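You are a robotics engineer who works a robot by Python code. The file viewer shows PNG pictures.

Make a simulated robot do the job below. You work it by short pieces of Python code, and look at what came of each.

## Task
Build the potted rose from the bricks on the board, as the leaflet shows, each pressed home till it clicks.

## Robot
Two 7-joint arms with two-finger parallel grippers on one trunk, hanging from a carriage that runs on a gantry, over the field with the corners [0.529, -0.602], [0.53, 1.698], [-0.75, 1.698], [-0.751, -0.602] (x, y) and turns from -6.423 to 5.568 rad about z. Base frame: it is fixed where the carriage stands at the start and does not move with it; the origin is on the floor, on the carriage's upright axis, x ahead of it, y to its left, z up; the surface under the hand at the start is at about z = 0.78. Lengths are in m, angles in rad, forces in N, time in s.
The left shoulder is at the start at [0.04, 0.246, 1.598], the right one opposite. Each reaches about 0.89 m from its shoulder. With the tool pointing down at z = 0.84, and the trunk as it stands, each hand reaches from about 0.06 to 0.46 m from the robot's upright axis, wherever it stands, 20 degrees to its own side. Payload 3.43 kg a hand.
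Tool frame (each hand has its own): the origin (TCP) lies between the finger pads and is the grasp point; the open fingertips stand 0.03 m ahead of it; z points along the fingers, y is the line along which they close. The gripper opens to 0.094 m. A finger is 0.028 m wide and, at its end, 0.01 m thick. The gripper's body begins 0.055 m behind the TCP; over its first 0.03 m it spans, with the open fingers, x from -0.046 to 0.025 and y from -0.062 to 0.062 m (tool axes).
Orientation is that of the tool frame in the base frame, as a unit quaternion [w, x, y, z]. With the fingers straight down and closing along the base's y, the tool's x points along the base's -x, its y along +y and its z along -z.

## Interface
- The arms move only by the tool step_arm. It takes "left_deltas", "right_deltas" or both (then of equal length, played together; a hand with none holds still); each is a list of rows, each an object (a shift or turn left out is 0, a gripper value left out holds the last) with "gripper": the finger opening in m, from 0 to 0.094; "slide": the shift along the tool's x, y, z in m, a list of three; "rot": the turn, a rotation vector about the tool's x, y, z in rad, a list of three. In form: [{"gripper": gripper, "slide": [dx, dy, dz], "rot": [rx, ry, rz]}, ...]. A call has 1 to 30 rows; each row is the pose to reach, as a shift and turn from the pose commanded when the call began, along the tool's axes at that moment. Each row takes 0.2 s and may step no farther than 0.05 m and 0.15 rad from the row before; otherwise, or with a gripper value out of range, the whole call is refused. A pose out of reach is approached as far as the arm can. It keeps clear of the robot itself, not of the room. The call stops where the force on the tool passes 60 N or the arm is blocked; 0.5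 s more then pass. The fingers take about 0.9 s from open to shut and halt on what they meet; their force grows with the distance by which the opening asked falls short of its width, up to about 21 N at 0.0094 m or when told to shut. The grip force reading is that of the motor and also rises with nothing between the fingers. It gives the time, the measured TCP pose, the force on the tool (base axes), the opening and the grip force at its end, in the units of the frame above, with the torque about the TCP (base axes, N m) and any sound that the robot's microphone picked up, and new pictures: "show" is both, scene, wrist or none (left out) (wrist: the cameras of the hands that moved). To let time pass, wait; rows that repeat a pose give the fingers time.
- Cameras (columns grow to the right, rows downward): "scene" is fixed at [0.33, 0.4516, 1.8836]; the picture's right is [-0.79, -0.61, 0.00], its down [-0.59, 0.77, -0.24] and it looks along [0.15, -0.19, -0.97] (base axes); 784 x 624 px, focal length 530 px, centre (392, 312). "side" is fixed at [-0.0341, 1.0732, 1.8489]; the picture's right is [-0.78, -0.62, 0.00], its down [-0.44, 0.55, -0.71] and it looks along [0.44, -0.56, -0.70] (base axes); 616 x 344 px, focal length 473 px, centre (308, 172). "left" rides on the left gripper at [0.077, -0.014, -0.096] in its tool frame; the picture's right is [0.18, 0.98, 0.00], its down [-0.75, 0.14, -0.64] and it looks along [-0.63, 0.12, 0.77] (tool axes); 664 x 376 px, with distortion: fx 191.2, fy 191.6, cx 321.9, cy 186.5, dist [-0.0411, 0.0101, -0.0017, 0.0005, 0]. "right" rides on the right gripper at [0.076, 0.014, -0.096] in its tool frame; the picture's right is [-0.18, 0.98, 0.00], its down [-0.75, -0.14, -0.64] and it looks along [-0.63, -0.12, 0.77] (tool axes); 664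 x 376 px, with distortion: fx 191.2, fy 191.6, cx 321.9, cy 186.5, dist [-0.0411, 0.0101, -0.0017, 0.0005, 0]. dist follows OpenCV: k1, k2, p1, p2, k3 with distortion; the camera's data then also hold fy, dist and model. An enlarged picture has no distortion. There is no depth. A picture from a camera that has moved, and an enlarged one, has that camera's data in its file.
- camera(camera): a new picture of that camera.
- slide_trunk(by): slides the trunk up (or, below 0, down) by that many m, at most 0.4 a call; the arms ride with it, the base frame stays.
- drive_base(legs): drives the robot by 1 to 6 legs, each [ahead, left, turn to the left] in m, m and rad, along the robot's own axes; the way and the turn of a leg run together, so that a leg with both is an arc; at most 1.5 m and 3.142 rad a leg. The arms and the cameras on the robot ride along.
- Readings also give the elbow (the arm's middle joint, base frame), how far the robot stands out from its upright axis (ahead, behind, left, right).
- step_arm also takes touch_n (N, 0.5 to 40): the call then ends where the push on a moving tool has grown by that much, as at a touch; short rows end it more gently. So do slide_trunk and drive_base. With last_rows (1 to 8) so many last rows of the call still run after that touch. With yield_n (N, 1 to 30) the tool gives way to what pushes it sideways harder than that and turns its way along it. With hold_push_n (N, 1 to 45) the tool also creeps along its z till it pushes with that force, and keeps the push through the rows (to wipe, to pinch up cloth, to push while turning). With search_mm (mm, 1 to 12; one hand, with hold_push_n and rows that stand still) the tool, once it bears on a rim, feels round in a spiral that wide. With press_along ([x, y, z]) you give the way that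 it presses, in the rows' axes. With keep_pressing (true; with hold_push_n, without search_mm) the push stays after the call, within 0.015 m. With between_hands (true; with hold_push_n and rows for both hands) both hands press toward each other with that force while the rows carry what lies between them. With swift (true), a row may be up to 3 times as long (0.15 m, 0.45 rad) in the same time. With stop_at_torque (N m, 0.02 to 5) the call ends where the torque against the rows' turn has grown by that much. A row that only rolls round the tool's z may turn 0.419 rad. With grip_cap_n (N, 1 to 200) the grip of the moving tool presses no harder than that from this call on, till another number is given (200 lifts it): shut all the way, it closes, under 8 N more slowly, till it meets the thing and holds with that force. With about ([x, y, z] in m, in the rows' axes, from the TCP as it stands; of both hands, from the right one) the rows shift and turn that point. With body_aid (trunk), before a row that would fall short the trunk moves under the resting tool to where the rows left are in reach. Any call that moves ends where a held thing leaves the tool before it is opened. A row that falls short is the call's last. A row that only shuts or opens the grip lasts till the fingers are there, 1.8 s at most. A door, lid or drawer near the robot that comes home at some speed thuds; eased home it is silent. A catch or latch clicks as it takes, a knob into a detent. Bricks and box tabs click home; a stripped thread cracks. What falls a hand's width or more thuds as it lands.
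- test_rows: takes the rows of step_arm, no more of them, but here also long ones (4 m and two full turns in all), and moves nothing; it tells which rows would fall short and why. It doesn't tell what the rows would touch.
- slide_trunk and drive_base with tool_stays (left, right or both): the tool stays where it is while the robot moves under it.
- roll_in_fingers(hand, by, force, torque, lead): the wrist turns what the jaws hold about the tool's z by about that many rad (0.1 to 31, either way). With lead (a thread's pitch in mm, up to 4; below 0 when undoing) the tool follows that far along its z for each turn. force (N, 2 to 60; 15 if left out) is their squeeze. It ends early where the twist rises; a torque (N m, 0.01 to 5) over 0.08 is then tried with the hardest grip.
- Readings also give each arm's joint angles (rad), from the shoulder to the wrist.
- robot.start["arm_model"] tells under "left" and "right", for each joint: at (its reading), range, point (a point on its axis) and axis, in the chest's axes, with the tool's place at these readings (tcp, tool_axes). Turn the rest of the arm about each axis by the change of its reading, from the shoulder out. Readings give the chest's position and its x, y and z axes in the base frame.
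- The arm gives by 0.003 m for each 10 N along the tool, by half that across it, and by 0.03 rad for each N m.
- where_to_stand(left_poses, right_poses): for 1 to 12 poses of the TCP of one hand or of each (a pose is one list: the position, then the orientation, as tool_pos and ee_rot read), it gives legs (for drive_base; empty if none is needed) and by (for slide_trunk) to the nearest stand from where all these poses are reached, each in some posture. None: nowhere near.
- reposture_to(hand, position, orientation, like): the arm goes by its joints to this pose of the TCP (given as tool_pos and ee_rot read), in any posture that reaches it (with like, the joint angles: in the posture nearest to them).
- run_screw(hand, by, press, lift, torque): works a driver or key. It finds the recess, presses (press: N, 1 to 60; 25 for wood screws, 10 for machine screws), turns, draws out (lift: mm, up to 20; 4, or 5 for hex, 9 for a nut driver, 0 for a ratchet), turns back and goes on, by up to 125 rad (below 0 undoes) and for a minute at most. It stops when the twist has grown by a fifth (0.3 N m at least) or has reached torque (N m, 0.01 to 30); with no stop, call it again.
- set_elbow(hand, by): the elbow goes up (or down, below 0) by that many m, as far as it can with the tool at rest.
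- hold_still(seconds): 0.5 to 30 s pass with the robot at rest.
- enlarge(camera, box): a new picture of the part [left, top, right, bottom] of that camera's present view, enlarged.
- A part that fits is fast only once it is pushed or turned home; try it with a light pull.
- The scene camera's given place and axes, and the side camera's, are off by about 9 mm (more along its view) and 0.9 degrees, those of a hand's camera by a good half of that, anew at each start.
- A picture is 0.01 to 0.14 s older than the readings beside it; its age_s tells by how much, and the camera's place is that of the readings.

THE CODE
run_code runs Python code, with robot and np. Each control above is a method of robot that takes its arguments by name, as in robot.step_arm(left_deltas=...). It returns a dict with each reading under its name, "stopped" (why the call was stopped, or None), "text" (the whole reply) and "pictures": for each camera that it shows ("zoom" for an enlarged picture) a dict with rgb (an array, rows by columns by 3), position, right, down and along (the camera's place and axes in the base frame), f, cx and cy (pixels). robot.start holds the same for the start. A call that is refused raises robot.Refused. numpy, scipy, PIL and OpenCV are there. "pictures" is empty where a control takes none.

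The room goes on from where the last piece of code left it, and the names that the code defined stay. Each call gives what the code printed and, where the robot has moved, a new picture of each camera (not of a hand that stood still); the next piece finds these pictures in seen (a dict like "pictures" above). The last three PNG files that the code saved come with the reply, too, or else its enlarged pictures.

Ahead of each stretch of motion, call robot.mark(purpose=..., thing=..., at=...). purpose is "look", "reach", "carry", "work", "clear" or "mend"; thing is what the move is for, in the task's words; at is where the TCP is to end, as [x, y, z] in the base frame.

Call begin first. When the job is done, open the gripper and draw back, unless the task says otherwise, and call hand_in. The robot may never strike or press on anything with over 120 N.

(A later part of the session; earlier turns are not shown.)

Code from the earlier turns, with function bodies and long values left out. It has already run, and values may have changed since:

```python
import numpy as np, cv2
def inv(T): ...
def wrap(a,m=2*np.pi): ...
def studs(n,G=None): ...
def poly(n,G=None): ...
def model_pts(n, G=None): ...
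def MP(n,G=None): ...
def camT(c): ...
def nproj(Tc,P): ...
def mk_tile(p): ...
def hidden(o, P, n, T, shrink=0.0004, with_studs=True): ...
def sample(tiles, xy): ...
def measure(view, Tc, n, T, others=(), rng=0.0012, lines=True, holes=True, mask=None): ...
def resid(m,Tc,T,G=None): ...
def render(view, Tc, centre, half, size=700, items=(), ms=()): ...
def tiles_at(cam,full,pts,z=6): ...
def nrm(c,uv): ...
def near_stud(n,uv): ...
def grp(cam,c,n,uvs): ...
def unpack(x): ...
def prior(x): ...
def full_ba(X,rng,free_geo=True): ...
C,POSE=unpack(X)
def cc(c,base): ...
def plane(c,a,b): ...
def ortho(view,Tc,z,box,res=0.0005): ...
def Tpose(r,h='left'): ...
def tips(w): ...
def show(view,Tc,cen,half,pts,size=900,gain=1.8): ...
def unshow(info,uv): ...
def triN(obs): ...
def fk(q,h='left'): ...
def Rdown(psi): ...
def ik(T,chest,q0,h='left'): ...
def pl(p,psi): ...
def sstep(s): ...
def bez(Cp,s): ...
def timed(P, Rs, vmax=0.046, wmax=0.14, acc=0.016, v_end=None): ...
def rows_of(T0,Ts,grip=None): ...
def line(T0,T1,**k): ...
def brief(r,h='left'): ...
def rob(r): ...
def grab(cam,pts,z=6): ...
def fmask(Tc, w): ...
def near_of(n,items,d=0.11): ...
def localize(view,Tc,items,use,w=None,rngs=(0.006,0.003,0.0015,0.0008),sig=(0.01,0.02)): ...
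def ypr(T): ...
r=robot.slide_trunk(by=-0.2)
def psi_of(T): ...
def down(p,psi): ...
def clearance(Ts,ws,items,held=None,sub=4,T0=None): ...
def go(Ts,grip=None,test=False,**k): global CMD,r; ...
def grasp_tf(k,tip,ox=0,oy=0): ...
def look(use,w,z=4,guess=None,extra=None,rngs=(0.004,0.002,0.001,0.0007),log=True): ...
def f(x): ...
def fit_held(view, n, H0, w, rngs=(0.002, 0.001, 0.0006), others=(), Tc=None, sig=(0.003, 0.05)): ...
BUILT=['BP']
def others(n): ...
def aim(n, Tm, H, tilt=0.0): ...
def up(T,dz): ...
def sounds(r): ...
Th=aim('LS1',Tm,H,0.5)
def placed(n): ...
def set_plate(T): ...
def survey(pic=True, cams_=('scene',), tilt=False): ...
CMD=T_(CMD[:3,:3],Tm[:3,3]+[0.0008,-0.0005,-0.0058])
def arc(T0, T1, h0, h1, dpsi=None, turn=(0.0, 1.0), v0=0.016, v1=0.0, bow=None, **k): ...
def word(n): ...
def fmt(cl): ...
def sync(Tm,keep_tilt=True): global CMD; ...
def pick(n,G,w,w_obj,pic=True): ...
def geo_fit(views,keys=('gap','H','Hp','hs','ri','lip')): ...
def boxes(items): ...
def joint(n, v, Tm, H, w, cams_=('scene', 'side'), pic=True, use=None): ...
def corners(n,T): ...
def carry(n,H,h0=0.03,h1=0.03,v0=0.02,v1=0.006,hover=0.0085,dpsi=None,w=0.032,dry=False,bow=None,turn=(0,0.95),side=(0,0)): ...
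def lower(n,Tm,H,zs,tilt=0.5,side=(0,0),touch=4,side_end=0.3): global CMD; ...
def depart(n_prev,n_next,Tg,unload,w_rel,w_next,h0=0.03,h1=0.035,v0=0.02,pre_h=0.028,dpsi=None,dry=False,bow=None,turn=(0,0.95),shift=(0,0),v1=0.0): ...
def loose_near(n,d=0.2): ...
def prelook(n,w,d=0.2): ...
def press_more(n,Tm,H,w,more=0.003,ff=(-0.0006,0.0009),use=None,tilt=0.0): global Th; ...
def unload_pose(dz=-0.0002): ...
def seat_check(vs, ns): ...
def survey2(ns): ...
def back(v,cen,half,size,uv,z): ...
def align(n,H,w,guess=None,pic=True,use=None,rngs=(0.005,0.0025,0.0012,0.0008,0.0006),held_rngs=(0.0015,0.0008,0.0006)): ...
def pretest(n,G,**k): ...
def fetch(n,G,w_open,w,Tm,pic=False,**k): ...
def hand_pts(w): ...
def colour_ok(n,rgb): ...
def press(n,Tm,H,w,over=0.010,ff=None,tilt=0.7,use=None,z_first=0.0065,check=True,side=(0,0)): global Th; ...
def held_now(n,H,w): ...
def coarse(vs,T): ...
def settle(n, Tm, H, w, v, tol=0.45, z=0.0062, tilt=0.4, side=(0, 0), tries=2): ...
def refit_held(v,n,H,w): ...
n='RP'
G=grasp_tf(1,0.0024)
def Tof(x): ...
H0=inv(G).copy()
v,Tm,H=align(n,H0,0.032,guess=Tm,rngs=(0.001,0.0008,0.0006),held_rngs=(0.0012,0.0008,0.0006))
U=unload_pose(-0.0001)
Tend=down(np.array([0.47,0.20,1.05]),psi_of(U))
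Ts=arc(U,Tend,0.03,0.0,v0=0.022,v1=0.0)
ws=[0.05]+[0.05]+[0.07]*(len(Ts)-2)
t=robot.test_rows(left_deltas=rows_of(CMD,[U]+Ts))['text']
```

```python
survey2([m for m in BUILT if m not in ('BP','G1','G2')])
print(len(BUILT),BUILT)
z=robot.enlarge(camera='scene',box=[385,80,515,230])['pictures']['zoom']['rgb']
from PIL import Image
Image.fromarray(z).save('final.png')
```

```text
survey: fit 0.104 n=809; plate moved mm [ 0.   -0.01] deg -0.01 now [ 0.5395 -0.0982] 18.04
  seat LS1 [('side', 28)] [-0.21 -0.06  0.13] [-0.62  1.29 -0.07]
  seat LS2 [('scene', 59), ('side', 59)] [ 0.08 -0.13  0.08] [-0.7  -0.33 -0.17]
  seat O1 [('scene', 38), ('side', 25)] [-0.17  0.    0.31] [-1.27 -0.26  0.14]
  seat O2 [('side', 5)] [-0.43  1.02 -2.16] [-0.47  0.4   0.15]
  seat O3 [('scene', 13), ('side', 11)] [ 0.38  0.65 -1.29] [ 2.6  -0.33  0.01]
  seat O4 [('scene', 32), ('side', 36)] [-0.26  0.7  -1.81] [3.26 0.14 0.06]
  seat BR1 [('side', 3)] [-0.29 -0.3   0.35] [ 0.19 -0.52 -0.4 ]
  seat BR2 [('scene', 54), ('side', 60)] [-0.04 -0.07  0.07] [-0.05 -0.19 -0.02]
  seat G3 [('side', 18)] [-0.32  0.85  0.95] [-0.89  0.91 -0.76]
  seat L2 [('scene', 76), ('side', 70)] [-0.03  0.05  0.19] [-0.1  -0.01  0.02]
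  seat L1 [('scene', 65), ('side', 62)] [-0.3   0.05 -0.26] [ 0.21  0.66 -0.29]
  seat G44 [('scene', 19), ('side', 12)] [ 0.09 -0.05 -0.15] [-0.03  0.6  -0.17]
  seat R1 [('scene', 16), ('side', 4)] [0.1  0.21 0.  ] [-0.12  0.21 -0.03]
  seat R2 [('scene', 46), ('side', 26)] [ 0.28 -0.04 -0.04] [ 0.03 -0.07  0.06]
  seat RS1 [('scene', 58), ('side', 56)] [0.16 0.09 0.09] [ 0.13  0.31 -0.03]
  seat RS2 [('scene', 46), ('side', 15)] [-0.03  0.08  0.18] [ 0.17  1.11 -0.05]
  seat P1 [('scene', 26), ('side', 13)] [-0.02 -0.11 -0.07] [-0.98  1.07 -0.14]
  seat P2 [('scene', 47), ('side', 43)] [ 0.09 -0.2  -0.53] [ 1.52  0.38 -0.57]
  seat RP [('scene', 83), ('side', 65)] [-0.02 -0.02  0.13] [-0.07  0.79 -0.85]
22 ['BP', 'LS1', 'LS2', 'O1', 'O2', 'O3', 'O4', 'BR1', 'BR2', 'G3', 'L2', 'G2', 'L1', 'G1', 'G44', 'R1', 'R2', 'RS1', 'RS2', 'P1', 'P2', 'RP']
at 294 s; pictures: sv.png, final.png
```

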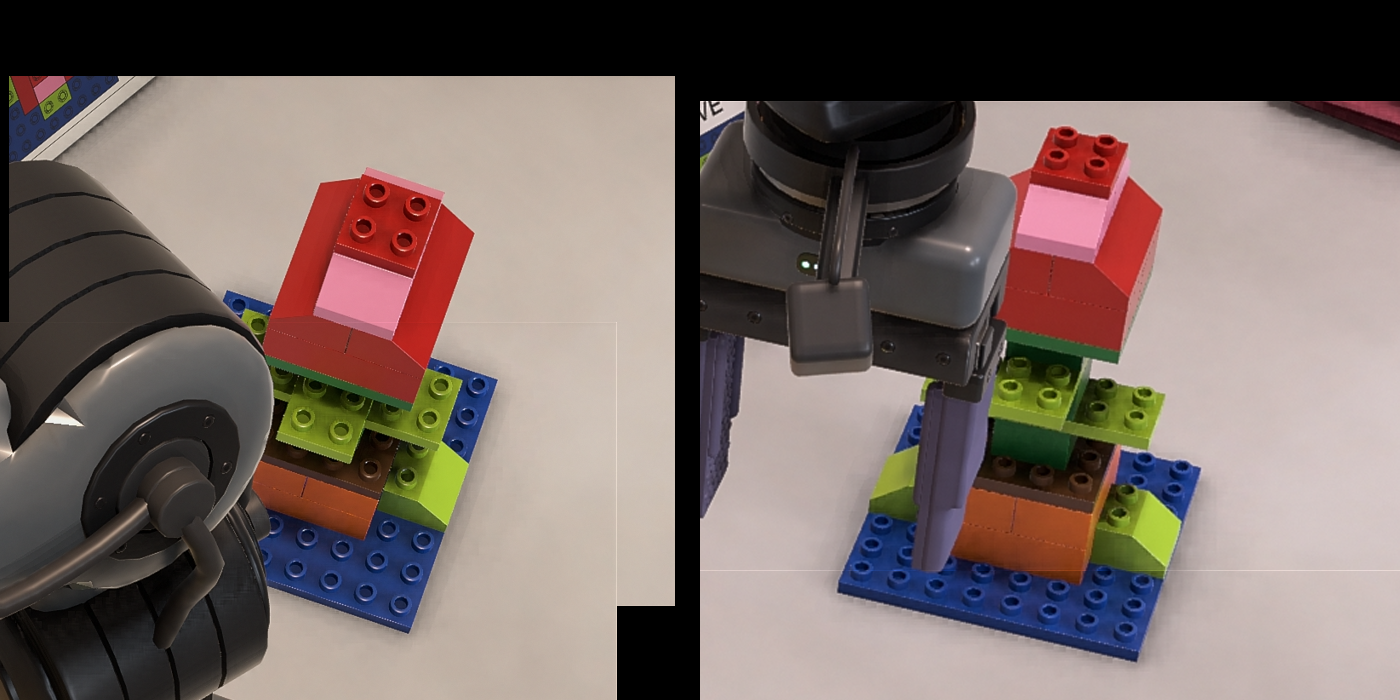

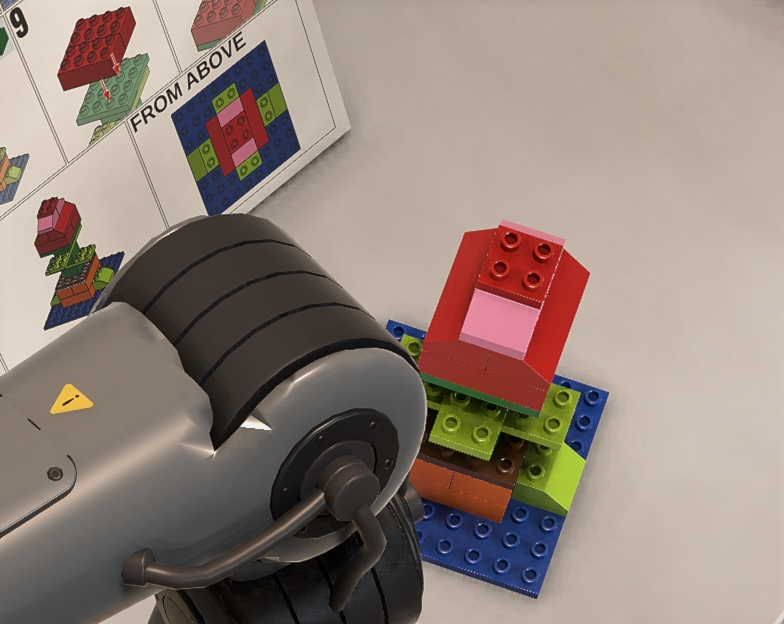

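Request:
hand_in()

```text
Handed in.
```

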